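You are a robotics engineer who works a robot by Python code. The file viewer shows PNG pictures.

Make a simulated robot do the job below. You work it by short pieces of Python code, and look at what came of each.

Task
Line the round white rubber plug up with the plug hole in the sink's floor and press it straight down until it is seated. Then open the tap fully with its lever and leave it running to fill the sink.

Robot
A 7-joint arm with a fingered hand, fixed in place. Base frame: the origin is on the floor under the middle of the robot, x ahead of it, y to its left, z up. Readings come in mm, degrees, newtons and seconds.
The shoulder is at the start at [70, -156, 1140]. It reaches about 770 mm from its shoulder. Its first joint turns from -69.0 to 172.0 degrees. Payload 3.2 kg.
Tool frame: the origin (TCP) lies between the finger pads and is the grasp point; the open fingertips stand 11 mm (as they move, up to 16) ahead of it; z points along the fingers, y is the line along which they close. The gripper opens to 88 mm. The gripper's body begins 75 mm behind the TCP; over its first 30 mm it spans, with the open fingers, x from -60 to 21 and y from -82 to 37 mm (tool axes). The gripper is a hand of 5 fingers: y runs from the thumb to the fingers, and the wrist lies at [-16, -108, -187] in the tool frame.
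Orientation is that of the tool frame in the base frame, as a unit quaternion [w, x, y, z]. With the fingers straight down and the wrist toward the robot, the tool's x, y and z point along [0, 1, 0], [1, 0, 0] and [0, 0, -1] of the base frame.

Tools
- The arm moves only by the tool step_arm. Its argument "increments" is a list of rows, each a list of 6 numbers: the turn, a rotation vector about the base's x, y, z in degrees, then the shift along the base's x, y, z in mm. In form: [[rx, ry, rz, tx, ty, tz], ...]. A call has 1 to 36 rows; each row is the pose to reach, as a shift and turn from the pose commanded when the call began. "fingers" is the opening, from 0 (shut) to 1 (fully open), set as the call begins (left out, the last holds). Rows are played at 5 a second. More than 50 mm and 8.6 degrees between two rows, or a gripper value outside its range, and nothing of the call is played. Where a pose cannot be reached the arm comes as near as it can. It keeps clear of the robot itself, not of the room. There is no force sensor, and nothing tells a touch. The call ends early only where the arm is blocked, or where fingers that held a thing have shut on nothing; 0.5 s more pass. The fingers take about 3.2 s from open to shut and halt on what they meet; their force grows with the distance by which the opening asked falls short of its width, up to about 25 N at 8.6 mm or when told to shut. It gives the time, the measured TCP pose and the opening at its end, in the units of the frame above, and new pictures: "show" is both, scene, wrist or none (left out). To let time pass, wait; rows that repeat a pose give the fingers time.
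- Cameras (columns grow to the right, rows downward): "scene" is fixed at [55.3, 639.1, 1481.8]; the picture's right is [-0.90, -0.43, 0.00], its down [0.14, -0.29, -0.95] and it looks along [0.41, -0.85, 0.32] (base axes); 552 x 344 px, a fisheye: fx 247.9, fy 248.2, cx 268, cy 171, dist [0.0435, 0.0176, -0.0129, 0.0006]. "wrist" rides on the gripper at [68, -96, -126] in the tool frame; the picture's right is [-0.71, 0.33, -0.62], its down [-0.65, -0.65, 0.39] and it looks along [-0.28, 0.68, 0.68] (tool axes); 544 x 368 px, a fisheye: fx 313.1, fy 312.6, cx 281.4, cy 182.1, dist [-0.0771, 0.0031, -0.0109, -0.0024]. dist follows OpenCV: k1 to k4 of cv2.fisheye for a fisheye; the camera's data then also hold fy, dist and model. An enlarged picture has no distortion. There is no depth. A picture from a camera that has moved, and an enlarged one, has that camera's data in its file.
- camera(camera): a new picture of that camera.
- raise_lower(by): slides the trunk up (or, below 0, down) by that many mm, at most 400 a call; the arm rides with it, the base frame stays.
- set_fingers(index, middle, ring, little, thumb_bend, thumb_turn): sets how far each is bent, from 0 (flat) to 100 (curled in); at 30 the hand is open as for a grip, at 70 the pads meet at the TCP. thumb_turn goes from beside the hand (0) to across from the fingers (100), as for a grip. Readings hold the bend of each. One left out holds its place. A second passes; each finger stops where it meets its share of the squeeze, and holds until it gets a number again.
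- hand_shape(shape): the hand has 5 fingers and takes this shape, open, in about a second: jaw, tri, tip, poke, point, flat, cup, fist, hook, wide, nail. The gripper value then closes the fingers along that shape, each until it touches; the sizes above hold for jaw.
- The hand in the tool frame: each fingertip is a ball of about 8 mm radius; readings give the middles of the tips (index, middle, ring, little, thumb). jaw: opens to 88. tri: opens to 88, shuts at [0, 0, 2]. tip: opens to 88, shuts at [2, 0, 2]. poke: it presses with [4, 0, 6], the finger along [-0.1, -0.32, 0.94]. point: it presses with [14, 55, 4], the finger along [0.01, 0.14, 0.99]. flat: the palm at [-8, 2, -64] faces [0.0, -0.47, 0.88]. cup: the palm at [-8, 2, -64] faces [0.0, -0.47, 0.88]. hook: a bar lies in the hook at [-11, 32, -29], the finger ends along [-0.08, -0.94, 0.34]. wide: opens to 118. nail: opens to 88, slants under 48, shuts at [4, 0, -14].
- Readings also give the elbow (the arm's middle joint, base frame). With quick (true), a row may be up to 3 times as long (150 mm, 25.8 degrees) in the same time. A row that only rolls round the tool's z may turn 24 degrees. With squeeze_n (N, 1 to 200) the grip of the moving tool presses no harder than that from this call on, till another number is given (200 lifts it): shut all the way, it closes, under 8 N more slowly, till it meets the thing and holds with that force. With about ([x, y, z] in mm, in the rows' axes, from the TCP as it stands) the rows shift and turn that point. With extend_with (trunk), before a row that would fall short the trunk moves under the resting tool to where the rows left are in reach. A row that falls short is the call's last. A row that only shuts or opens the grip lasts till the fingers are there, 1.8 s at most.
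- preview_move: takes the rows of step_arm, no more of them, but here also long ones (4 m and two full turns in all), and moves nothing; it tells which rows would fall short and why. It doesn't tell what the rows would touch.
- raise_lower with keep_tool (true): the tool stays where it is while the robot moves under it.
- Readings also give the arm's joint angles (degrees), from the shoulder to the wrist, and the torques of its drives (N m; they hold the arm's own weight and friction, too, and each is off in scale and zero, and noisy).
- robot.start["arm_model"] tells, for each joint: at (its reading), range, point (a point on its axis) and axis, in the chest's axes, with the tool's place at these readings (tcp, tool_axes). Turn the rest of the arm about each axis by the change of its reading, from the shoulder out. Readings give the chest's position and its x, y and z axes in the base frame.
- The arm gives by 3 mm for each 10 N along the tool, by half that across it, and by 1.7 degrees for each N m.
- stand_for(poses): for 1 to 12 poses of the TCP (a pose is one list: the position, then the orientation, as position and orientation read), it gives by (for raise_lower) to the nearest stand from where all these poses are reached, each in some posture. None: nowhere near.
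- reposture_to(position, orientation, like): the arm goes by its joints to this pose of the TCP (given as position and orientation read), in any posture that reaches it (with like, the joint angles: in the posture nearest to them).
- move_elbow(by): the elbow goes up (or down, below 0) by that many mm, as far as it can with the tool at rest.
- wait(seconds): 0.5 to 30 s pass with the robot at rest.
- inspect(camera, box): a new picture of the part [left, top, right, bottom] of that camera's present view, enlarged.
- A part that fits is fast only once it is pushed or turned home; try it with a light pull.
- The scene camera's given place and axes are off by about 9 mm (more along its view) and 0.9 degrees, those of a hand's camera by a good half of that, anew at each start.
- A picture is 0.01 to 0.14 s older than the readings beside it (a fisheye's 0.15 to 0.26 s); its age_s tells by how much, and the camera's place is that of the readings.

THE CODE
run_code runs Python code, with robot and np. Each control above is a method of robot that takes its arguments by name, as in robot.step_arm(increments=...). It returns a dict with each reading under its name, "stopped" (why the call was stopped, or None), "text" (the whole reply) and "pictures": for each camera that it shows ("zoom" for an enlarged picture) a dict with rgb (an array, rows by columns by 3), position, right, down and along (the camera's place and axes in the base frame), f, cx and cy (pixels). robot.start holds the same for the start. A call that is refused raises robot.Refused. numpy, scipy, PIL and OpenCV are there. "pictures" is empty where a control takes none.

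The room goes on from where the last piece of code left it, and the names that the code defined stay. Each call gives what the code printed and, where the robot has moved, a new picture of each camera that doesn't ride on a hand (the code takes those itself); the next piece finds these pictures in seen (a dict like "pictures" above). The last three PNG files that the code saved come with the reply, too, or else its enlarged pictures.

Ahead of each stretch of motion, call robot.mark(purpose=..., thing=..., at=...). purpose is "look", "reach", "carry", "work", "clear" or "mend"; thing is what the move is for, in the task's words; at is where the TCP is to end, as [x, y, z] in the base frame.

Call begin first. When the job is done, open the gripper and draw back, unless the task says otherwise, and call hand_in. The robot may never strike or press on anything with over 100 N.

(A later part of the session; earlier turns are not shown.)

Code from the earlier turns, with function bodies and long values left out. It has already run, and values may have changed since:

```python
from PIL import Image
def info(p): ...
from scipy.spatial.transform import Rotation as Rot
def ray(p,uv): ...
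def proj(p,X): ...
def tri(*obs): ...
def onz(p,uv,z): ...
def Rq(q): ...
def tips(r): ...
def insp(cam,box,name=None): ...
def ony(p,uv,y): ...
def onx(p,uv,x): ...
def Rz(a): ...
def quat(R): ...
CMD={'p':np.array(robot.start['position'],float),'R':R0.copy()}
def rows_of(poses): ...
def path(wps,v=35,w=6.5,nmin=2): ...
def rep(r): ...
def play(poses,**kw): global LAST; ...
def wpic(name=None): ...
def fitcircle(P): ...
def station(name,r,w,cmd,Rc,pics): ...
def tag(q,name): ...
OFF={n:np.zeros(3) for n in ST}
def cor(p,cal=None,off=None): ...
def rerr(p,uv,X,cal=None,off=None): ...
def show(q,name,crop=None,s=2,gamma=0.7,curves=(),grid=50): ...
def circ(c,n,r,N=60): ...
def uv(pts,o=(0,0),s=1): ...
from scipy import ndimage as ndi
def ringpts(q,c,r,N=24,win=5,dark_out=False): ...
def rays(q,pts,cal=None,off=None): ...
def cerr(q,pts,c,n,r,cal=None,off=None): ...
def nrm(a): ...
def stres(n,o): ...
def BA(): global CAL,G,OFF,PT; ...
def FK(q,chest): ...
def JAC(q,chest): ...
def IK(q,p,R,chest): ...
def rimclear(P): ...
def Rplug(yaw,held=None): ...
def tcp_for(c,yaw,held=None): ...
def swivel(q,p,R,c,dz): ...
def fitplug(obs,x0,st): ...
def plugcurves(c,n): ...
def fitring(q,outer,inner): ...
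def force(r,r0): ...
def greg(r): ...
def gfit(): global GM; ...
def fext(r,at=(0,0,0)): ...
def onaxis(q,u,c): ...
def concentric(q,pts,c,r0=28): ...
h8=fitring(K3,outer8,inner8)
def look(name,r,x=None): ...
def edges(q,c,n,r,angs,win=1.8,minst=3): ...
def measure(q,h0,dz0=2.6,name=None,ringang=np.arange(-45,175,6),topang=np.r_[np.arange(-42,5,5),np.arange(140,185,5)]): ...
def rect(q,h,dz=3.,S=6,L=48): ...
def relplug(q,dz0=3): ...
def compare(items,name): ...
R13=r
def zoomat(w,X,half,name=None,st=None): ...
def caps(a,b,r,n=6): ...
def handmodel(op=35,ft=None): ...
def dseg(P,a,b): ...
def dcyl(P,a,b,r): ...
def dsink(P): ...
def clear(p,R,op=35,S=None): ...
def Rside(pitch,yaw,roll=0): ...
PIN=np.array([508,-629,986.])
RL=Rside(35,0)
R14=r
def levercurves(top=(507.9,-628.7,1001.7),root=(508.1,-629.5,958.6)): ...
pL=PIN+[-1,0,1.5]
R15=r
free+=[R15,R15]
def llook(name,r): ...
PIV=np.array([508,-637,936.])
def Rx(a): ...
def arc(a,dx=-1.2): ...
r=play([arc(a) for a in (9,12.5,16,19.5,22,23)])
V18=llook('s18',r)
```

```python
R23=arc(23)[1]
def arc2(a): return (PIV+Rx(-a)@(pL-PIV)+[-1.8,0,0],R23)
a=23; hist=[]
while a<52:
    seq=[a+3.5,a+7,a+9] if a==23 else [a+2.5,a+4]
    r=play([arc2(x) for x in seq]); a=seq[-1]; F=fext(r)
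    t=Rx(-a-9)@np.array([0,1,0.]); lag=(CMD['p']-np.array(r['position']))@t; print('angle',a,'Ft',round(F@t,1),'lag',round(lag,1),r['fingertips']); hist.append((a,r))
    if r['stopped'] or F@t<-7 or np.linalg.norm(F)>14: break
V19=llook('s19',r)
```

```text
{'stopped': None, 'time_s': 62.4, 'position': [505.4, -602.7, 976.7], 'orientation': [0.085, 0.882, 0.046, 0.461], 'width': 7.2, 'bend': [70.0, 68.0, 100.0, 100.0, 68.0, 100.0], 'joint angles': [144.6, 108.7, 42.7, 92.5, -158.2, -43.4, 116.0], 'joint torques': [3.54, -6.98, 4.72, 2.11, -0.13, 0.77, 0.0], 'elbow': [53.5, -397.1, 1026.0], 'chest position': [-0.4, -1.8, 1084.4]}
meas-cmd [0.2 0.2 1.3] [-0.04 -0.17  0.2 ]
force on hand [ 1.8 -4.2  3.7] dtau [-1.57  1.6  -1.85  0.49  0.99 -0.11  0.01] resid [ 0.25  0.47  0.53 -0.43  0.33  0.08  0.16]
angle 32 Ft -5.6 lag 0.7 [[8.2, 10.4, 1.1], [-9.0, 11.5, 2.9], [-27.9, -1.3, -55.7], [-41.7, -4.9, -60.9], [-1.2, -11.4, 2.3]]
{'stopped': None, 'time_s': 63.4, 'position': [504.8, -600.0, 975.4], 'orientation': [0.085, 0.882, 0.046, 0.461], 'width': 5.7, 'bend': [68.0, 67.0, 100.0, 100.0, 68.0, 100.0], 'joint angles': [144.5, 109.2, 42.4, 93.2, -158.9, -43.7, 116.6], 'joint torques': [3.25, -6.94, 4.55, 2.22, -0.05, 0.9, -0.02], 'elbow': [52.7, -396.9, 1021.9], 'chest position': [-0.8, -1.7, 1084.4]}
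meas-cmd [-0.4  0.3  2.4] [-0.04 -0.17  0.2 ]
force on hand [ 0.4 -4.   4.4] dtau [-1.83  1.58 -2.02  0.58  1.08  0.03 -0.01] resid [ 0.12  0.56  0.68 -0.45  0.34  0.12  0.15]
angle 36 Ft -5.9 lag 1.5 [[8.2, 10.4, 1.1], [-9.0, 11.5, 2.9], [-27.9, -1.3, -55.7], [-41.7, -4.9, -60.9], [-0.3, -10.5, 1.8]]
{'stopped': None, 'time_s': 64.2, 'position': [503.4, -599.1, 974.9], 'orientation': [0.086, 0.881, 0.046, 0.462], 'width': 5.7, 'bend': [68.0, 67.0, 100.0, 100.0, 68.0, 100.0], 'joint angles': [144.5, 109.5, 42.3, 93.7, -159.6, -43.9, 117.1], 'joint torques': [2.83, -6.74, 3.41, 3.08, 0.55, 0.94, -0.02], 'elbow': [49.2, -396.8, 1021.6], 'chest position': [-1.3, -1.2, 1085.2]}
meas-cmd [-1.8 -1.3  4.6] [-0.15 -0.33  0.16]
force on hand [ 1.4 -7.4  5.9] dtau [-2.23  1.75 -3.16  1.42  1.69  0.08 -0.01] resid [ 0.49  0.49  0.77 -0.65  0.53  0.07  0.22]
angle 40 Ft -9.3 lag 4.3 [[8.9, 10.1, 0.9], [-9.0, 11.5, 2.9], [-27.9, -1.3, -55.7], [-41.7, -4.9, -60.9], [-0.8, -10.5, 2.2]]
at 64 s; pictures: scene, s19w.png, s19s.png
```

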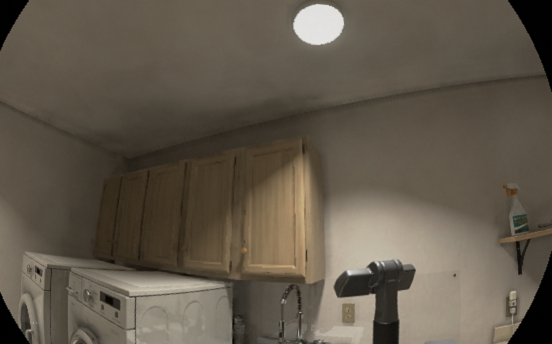

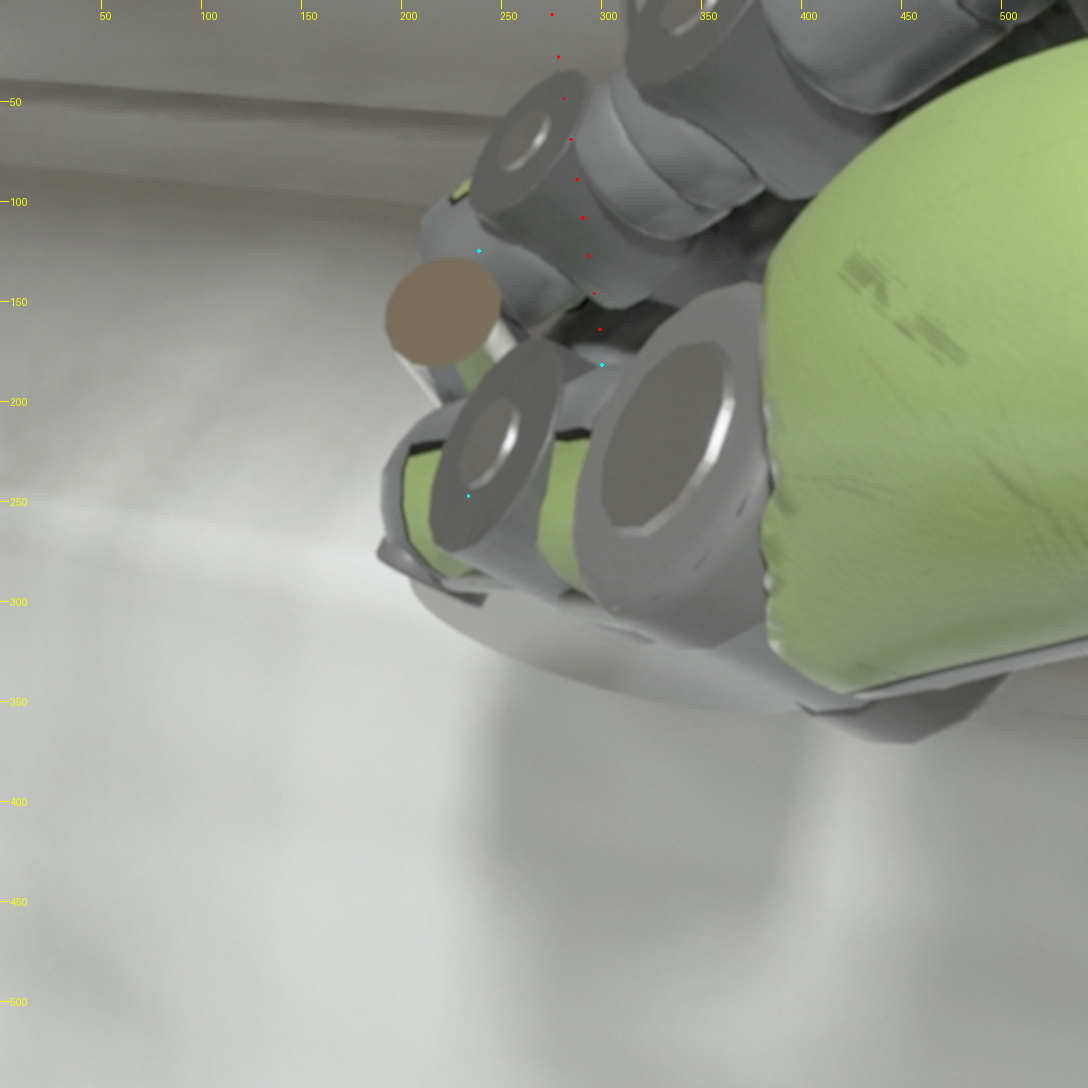

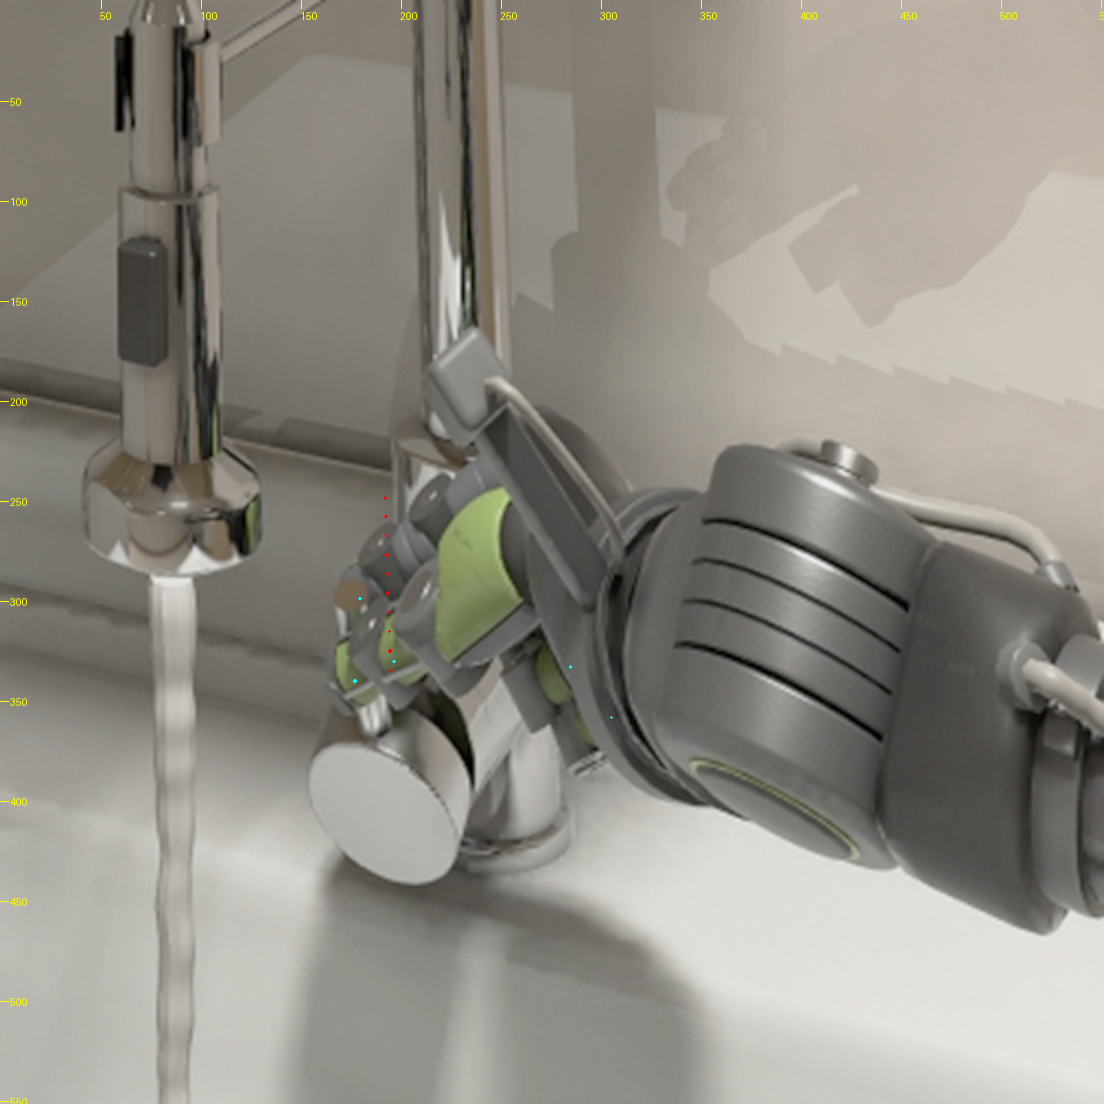

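```python
p_before=np.array(r['position']); b0=insp('scene',[272,343,335,344])
r=play([arc2(x) for x in (42,43.5,43.5)]); F=fext(r); b1=insp('scene',[272,343,335,344])
def face(b):
    g=b['rgb'].astype(float).mean(2)[350:455,140:245]; m=np.abs(g-g[55,52])<7; l,n=ndi.label(ndi.binary_opening(m,iterations=2)); m=l==l[55,52]; ys,xs=np.nonzero(m); return np.round([xs.mean(),ys.mean(),ys.min(),m.sum()],2)
f18,f19,f0,f1=[face(b) for b in (V18[2],V19[2],b0,b1)]; print(f18,f19,f0,f1)
t=Rx(-44)@np.array([0,1,0.]); print('moved',(np.array(r['position'])-p_before)@t,'Ft',F@t)
if F@t<-10.5 and abs(f1[1]-f0[1])<0.8:
    pz=np.array([425,-590,1010.])
    robot.mark(purpose='clear',thing='tap lever',at=pz.tolist())
    r=play([arc2(39),arc2(37.5),arc2(37),arc2(37),arc2(37)],fingers=0.36); print(r['fingertips']); fext(r)
    if r['width']>24:
        p0=CMD['p'].copy()
        r=play(path([(p0+[-32,0,4],R23),(pz,Rx(-4)@RL)],v=16)); R20=r
        w=wpic('w20.png'); station('s20',r,dict(w),r['position'],RL,[w]); OFF['s20']=np.zeros(3); W20=w
        O1=zoomat(w,[508,-610,960],60,'o1.png','s20')
b2=insp('scene',[272,343,335,344]); print(face(b2)); show(b2,'b2.png')
```

```text
{'stopped': None, 'time_s': 65.5, 'position': [502.8, -596.8, 972.7], 'orientation': [0.091, 0.882, 0.044, 0.46], 'width': 6.8, 'bend': [67.0, 65.0, 100.0, 100.0, 68.0, 100.0], 'joint angles': [144.5, 109.7, 42.0, 94.2, -160.6, -44.6, 117.8], 'joint torques': [1.83, -7.2, 2.28, 3.65, 1.11, 1.18, -0.05], 'elbow': [48.5, -395.9, 1019.0], 'chest position': [-1.6, -1.5, 1085.2]}
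meas-cmd [-2.4 -1.1  4.9] [-0.55 -0.12 -0.33]
force on hand [-2.1 -8.3  8.5] dtau [-3.21  1.26 -4.28  1.98  2.28  0.35 -0.05] resid [ 0.25  0.07  1.13 -0.8   0.68  0.01  0.25]
[  54.15   62.15   39.   2386.  ] [  51.53   55.37   25.   2888.  ] [  51.14   55.43   25.   2938.  ] [  50.73   56.67   24.   3136.  ]
moved 3.1827299557886937 Ft -11.87577613109402
[  50.91   56.24   24.   3072.  ]
at 65 s; pictures: scene, b2.png
```

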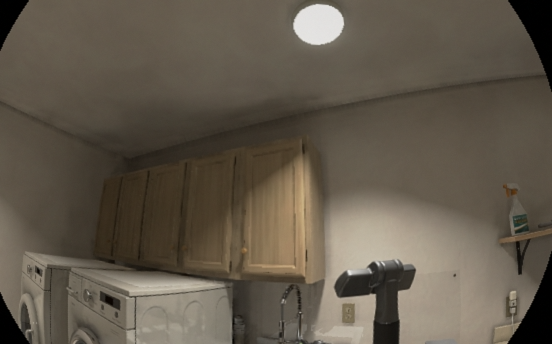

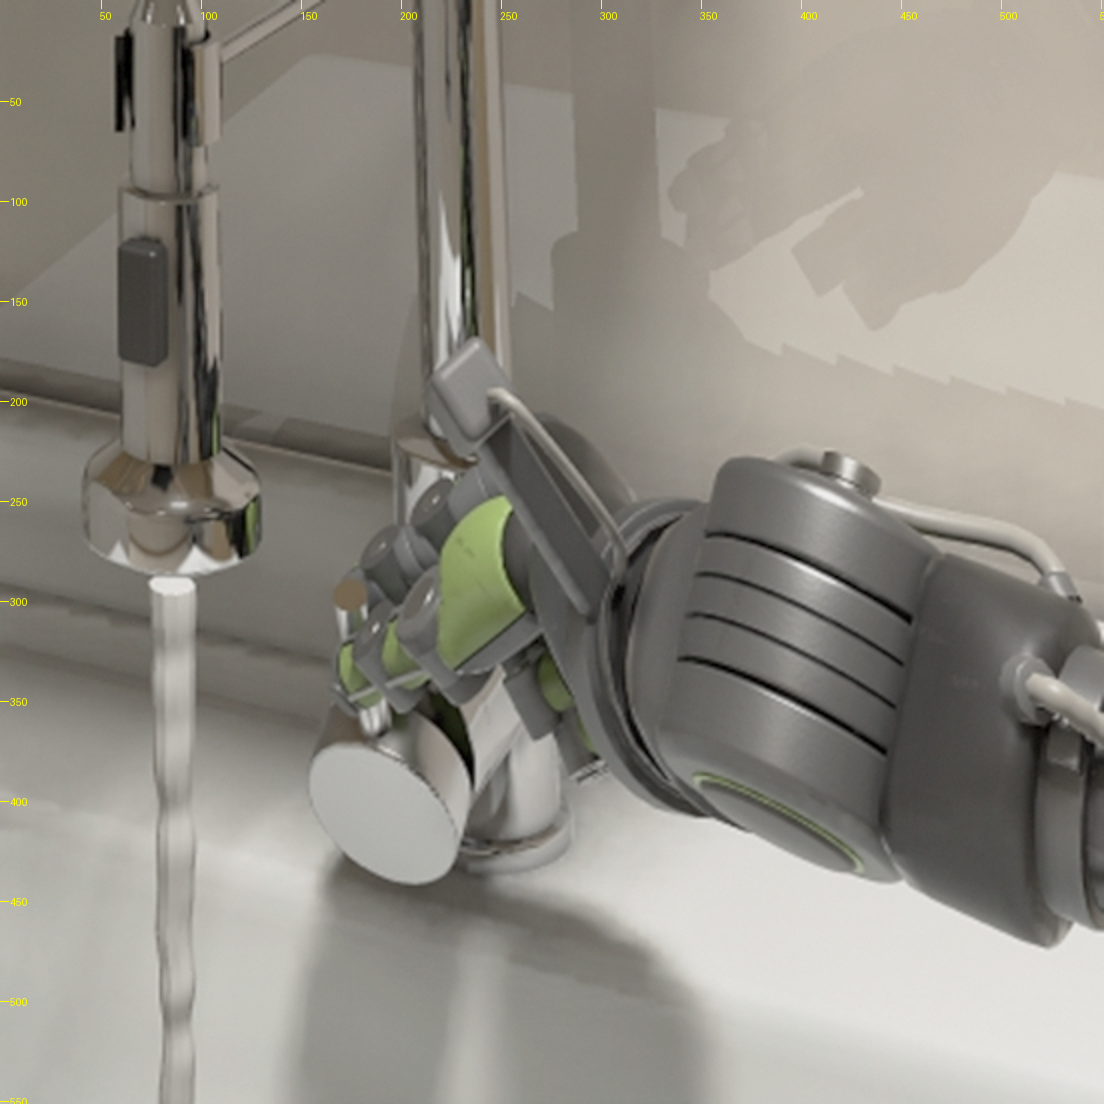

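```python
pz=np.array([385,-565,1025.])
robot.mark(purpose='clear',thing='tap lever',at=pz.tolist())
r=play([arc2(42),arc2(40.5),arc2(39.5),arc2(38.5),arc2(38)],fingers=0.38,squeeze_n=200); print(r['fingertips']); fext(r)
if r['width']>24:
    p0=CMD['p'].copy()
    r=play(path([(p0+[-32,0,5],R23),(pz,Rside(55,0))],v=18,w=4)); R20=r
    w=wpic('w20.png'); station('s20',r,dict(w),r['position'],RL,[w]); OFF['s20']=np.zeros(3); W20=w
    O2=zoomat(w,h8,55,'o2.png','s20')
b3=insp('scene',[272,343,335,344]); show(b3,'b3.png')
```

```text
{'stopped': None, 'time_s': 66.9, 'position': [506.1, -598.6, 971.3], 'orientation': [0.084, 0.884, 0.044, 0.458], 'width': 34.9, 'bend': [56.0, 54.0, 97.0, 98.0, 56.0, 100.0], 'joint angles': [144.6, 109.0, 41.9, 93.5, -159.4, -44.3, 117.3], 'joint torques': [5.09, -7.53, 6.55, 1.66, -1.13, 0.87, 0.01], 'elbow': [47.9, -396.6, 1022.5], 'chest position': [-0.1, -2.9, 1086.0]}
meas-cmd [ 0.9  0.4 -0.4] [0.17 0.22 0.01]
[[9.4, 23.6, 2.5], [-8.5, 25.5, 2.9], [-27.7, -3.8, -49.0], [-41.6, -7.8, -54.3], [-1.2, -24.7, 1.5]]
force on hand [ 1.5 -0.8 -0. ] dtau [-0.01  0.97 -0.02  0.04  0.02  0.02  0.02] resid [ 0.16  0.73  0.07 -0.01 -0.01  0.14  0.03]
{'stopped': None, 'time_s': 70.0, 'position': [385.1, -564.0, 1024.8], 'orientation': [-0.001, 0.954, -0.001, 0.3], 'width': 35.3, 'bend': [56.0, 55.0, 95.0, 97.0, 55.0, 100.0], 'joint angles': [134.5, 117.2, 76.2, 109.5, -132.9, -83.1, 86.6], 'joint torques': [2.77, -6.89, 5.48, 1.29, -0.88, 1.26, 0.0], 'elbow': [8.2, -389.4, 1018.1], 'chest position': [-0.4, -2.9, 1086.0]}
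meas-cmd [ 0.1  1.  -0.2] [ 0.14  0.09 -0.07]
at 70 s; pictures: scene, w20.png, o2.png, b3.png
```

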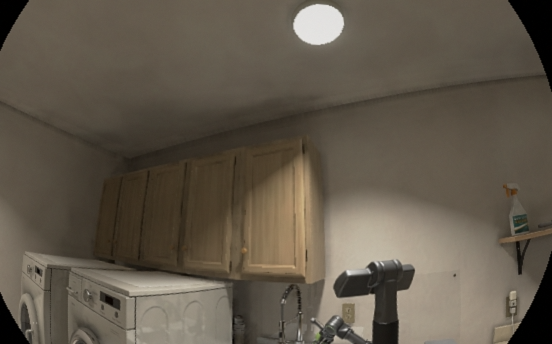

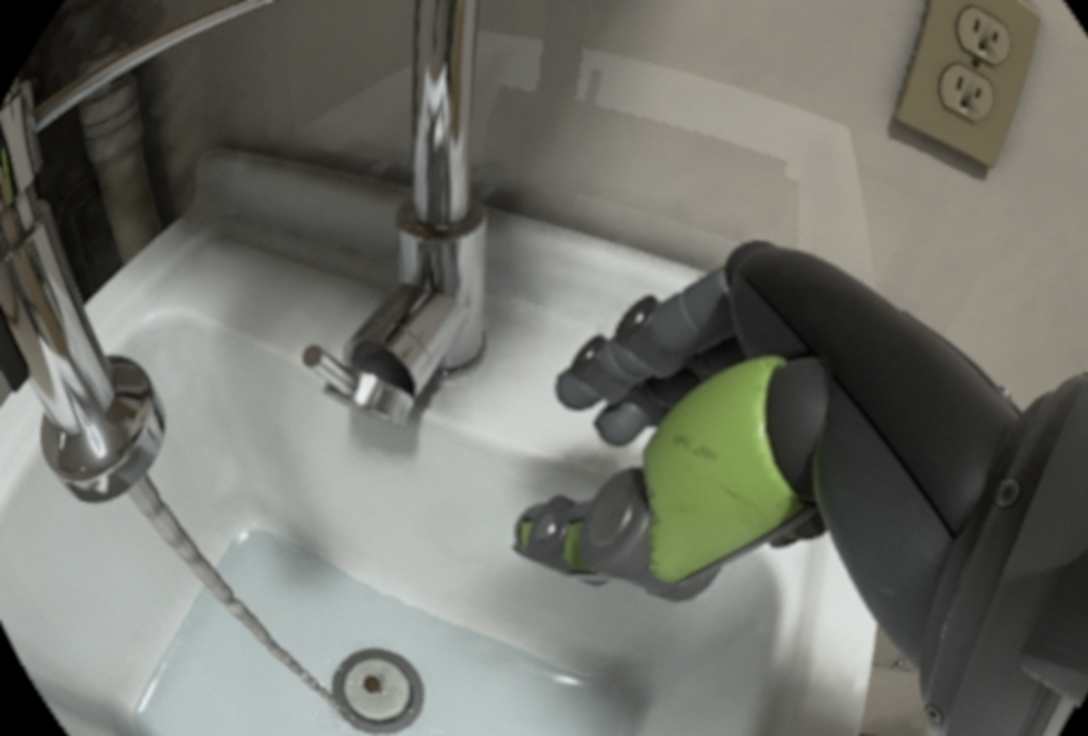

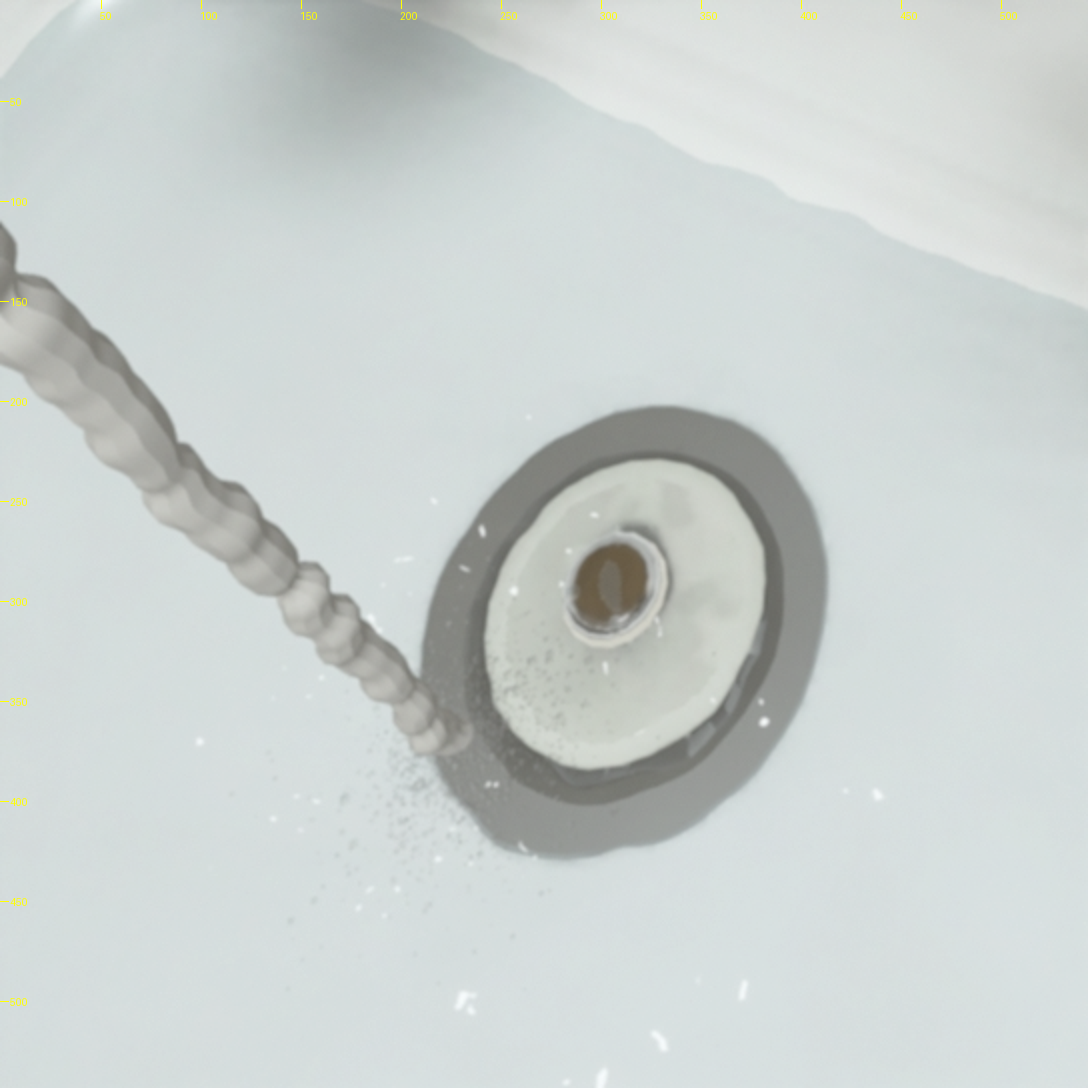

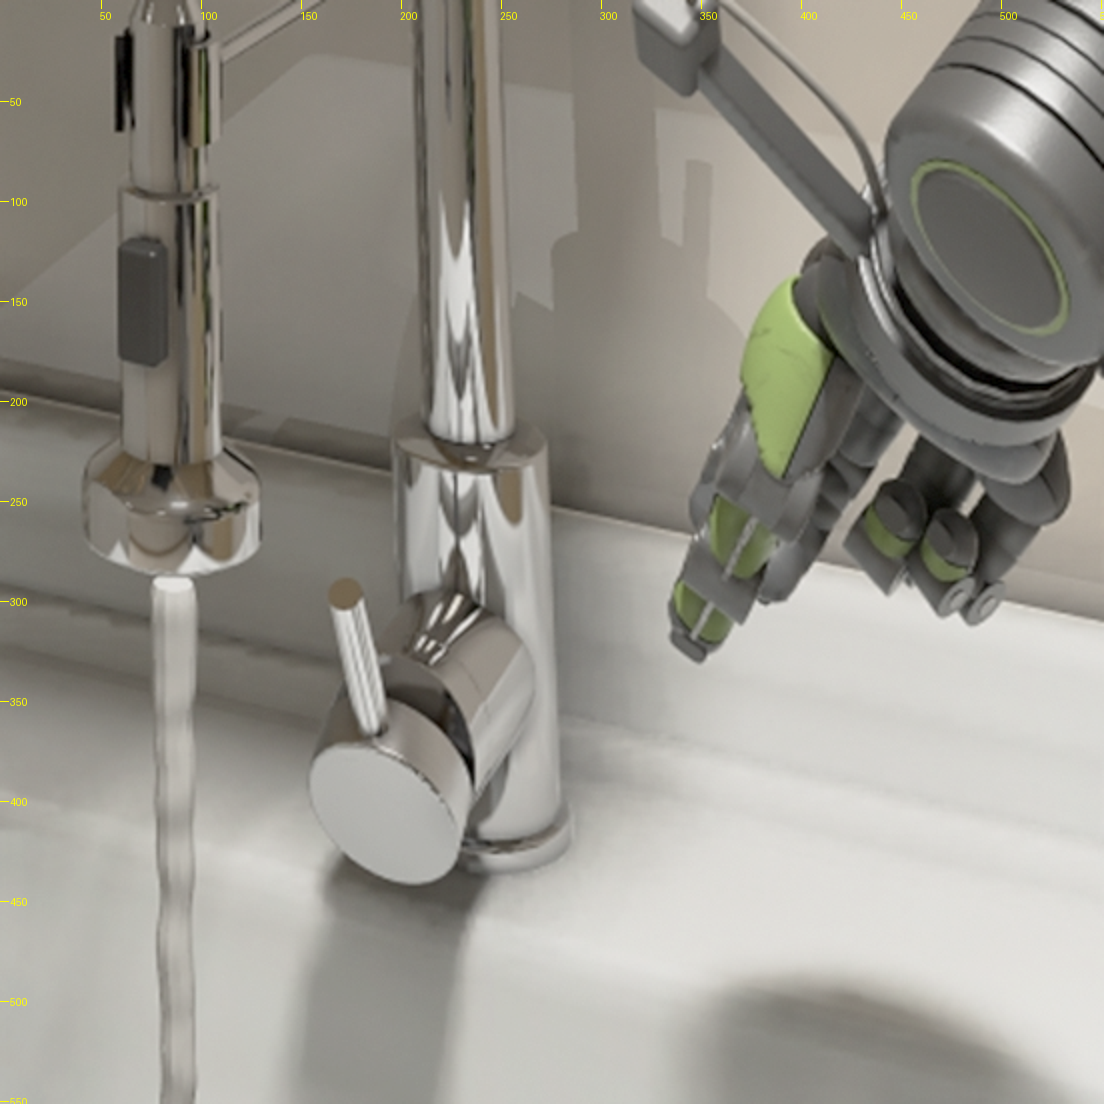

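```python
a0=insp('wrist',[50,160,330,368])
robot.wait(seconds=6)
a1=insp('wrist',[50,160,330,368])
Image.fromarray(np.hstack([a0['rgb'],a1['rgb']])).save('lvl.png')
for q in (a0,a1):
    g=ndi.gaussian_filter(q['rgb'].astype(float),(2,2,0)); print('water px',int(((g[...,2]-g[...,0]>5)&(g.mean(2)>110))[250:].sum()))
top=tri((cor(b3),(346/2,594/2)),(cor(W20),(314/2,354/2))); print(top, np.degrees(np.arctan2(top[0][1]+637,top[0][2]-936)-np.arctan2(8.3,65.7)))
pf=np.array([335,-530,1065.])
robot.mark(purpose='clear',thing='tap lever',at=pf.tolist())
r=play(path([(pf,Rside(58,8))],v=11),fingers=1)
wpic('wf.png'); insp('scene',[200,340,420,344],'sf.png')
```

```text
water px 93306
water px 99053
(array([ 507.2, -593.2,  989.1]), [0.9, 0.9]) 32.317678489935595
{'stopped': None, 'time_s': 78.6, 'position': [334.2, -529.2, 1065.1], 'orientation': [-0.018, 0.959, 0.069, 0.275], 'width': 87.6, 'bend': [30.0, 30.0, 95.0, 97.0, 30.0, 98.0], 'joint angles': [136.4, 122.4, 88.0, 117.2, -124.4, -93.7, 73.0], 'joint torques': [1.56, -6.79, 4.84, 0.92, -0.64, 1.1, 0.03], 'elbow': [-4.0, -381.4, 1004.9], 'chest position': [-0.6, -2.8, 1086.0]}
meas-cmd [-0.8  0.8  0.1] [-0.2  -0.01  0.17]
at 79 s; pictures: scene, lvl.png, wf.png, sf.png
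```

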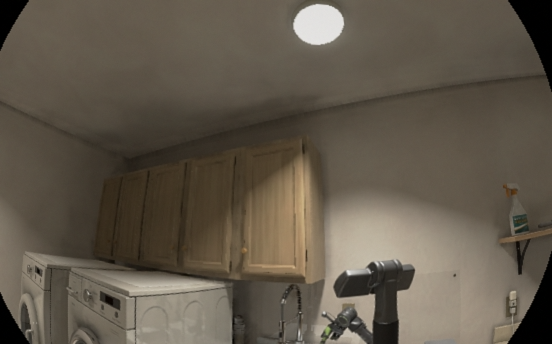

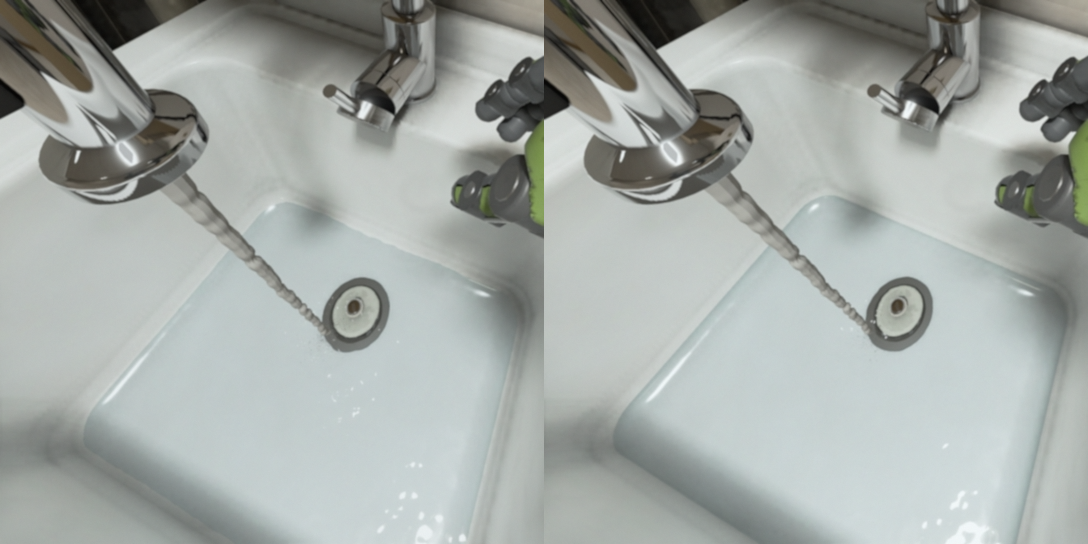

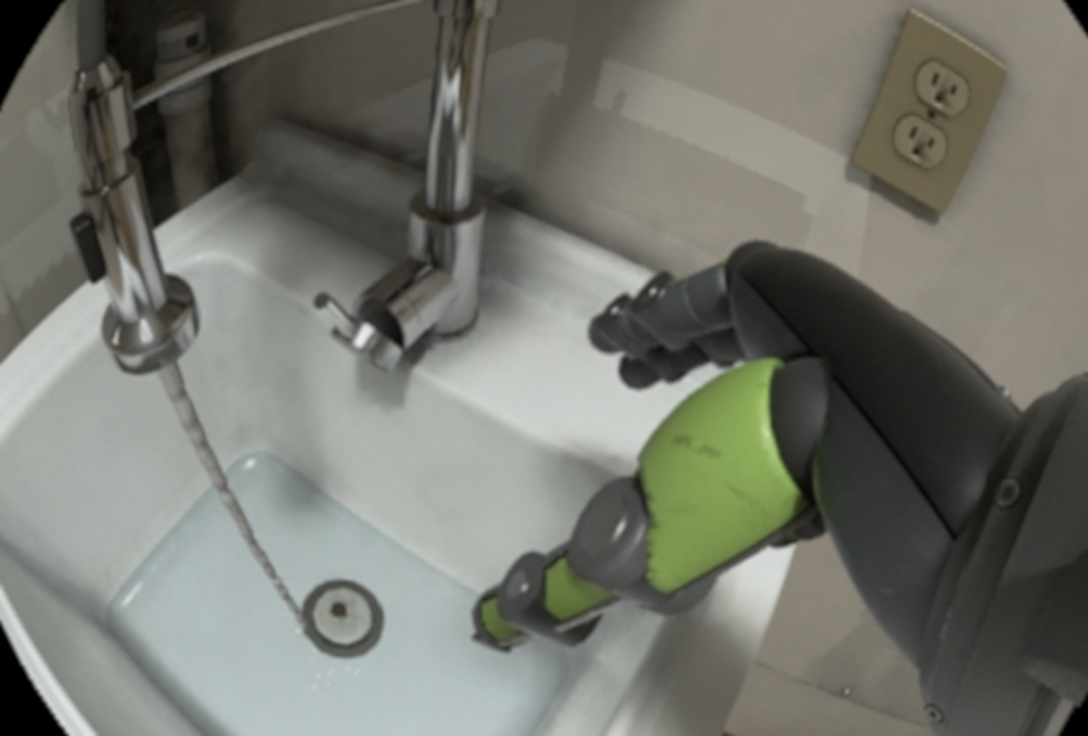

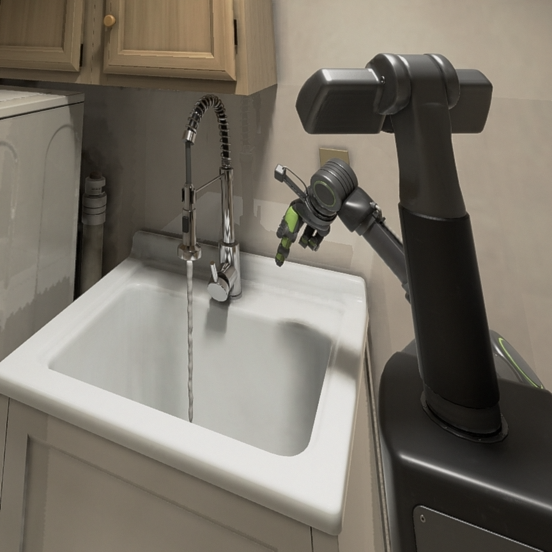

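Request:
hand_in()

```text
Handed in.
```

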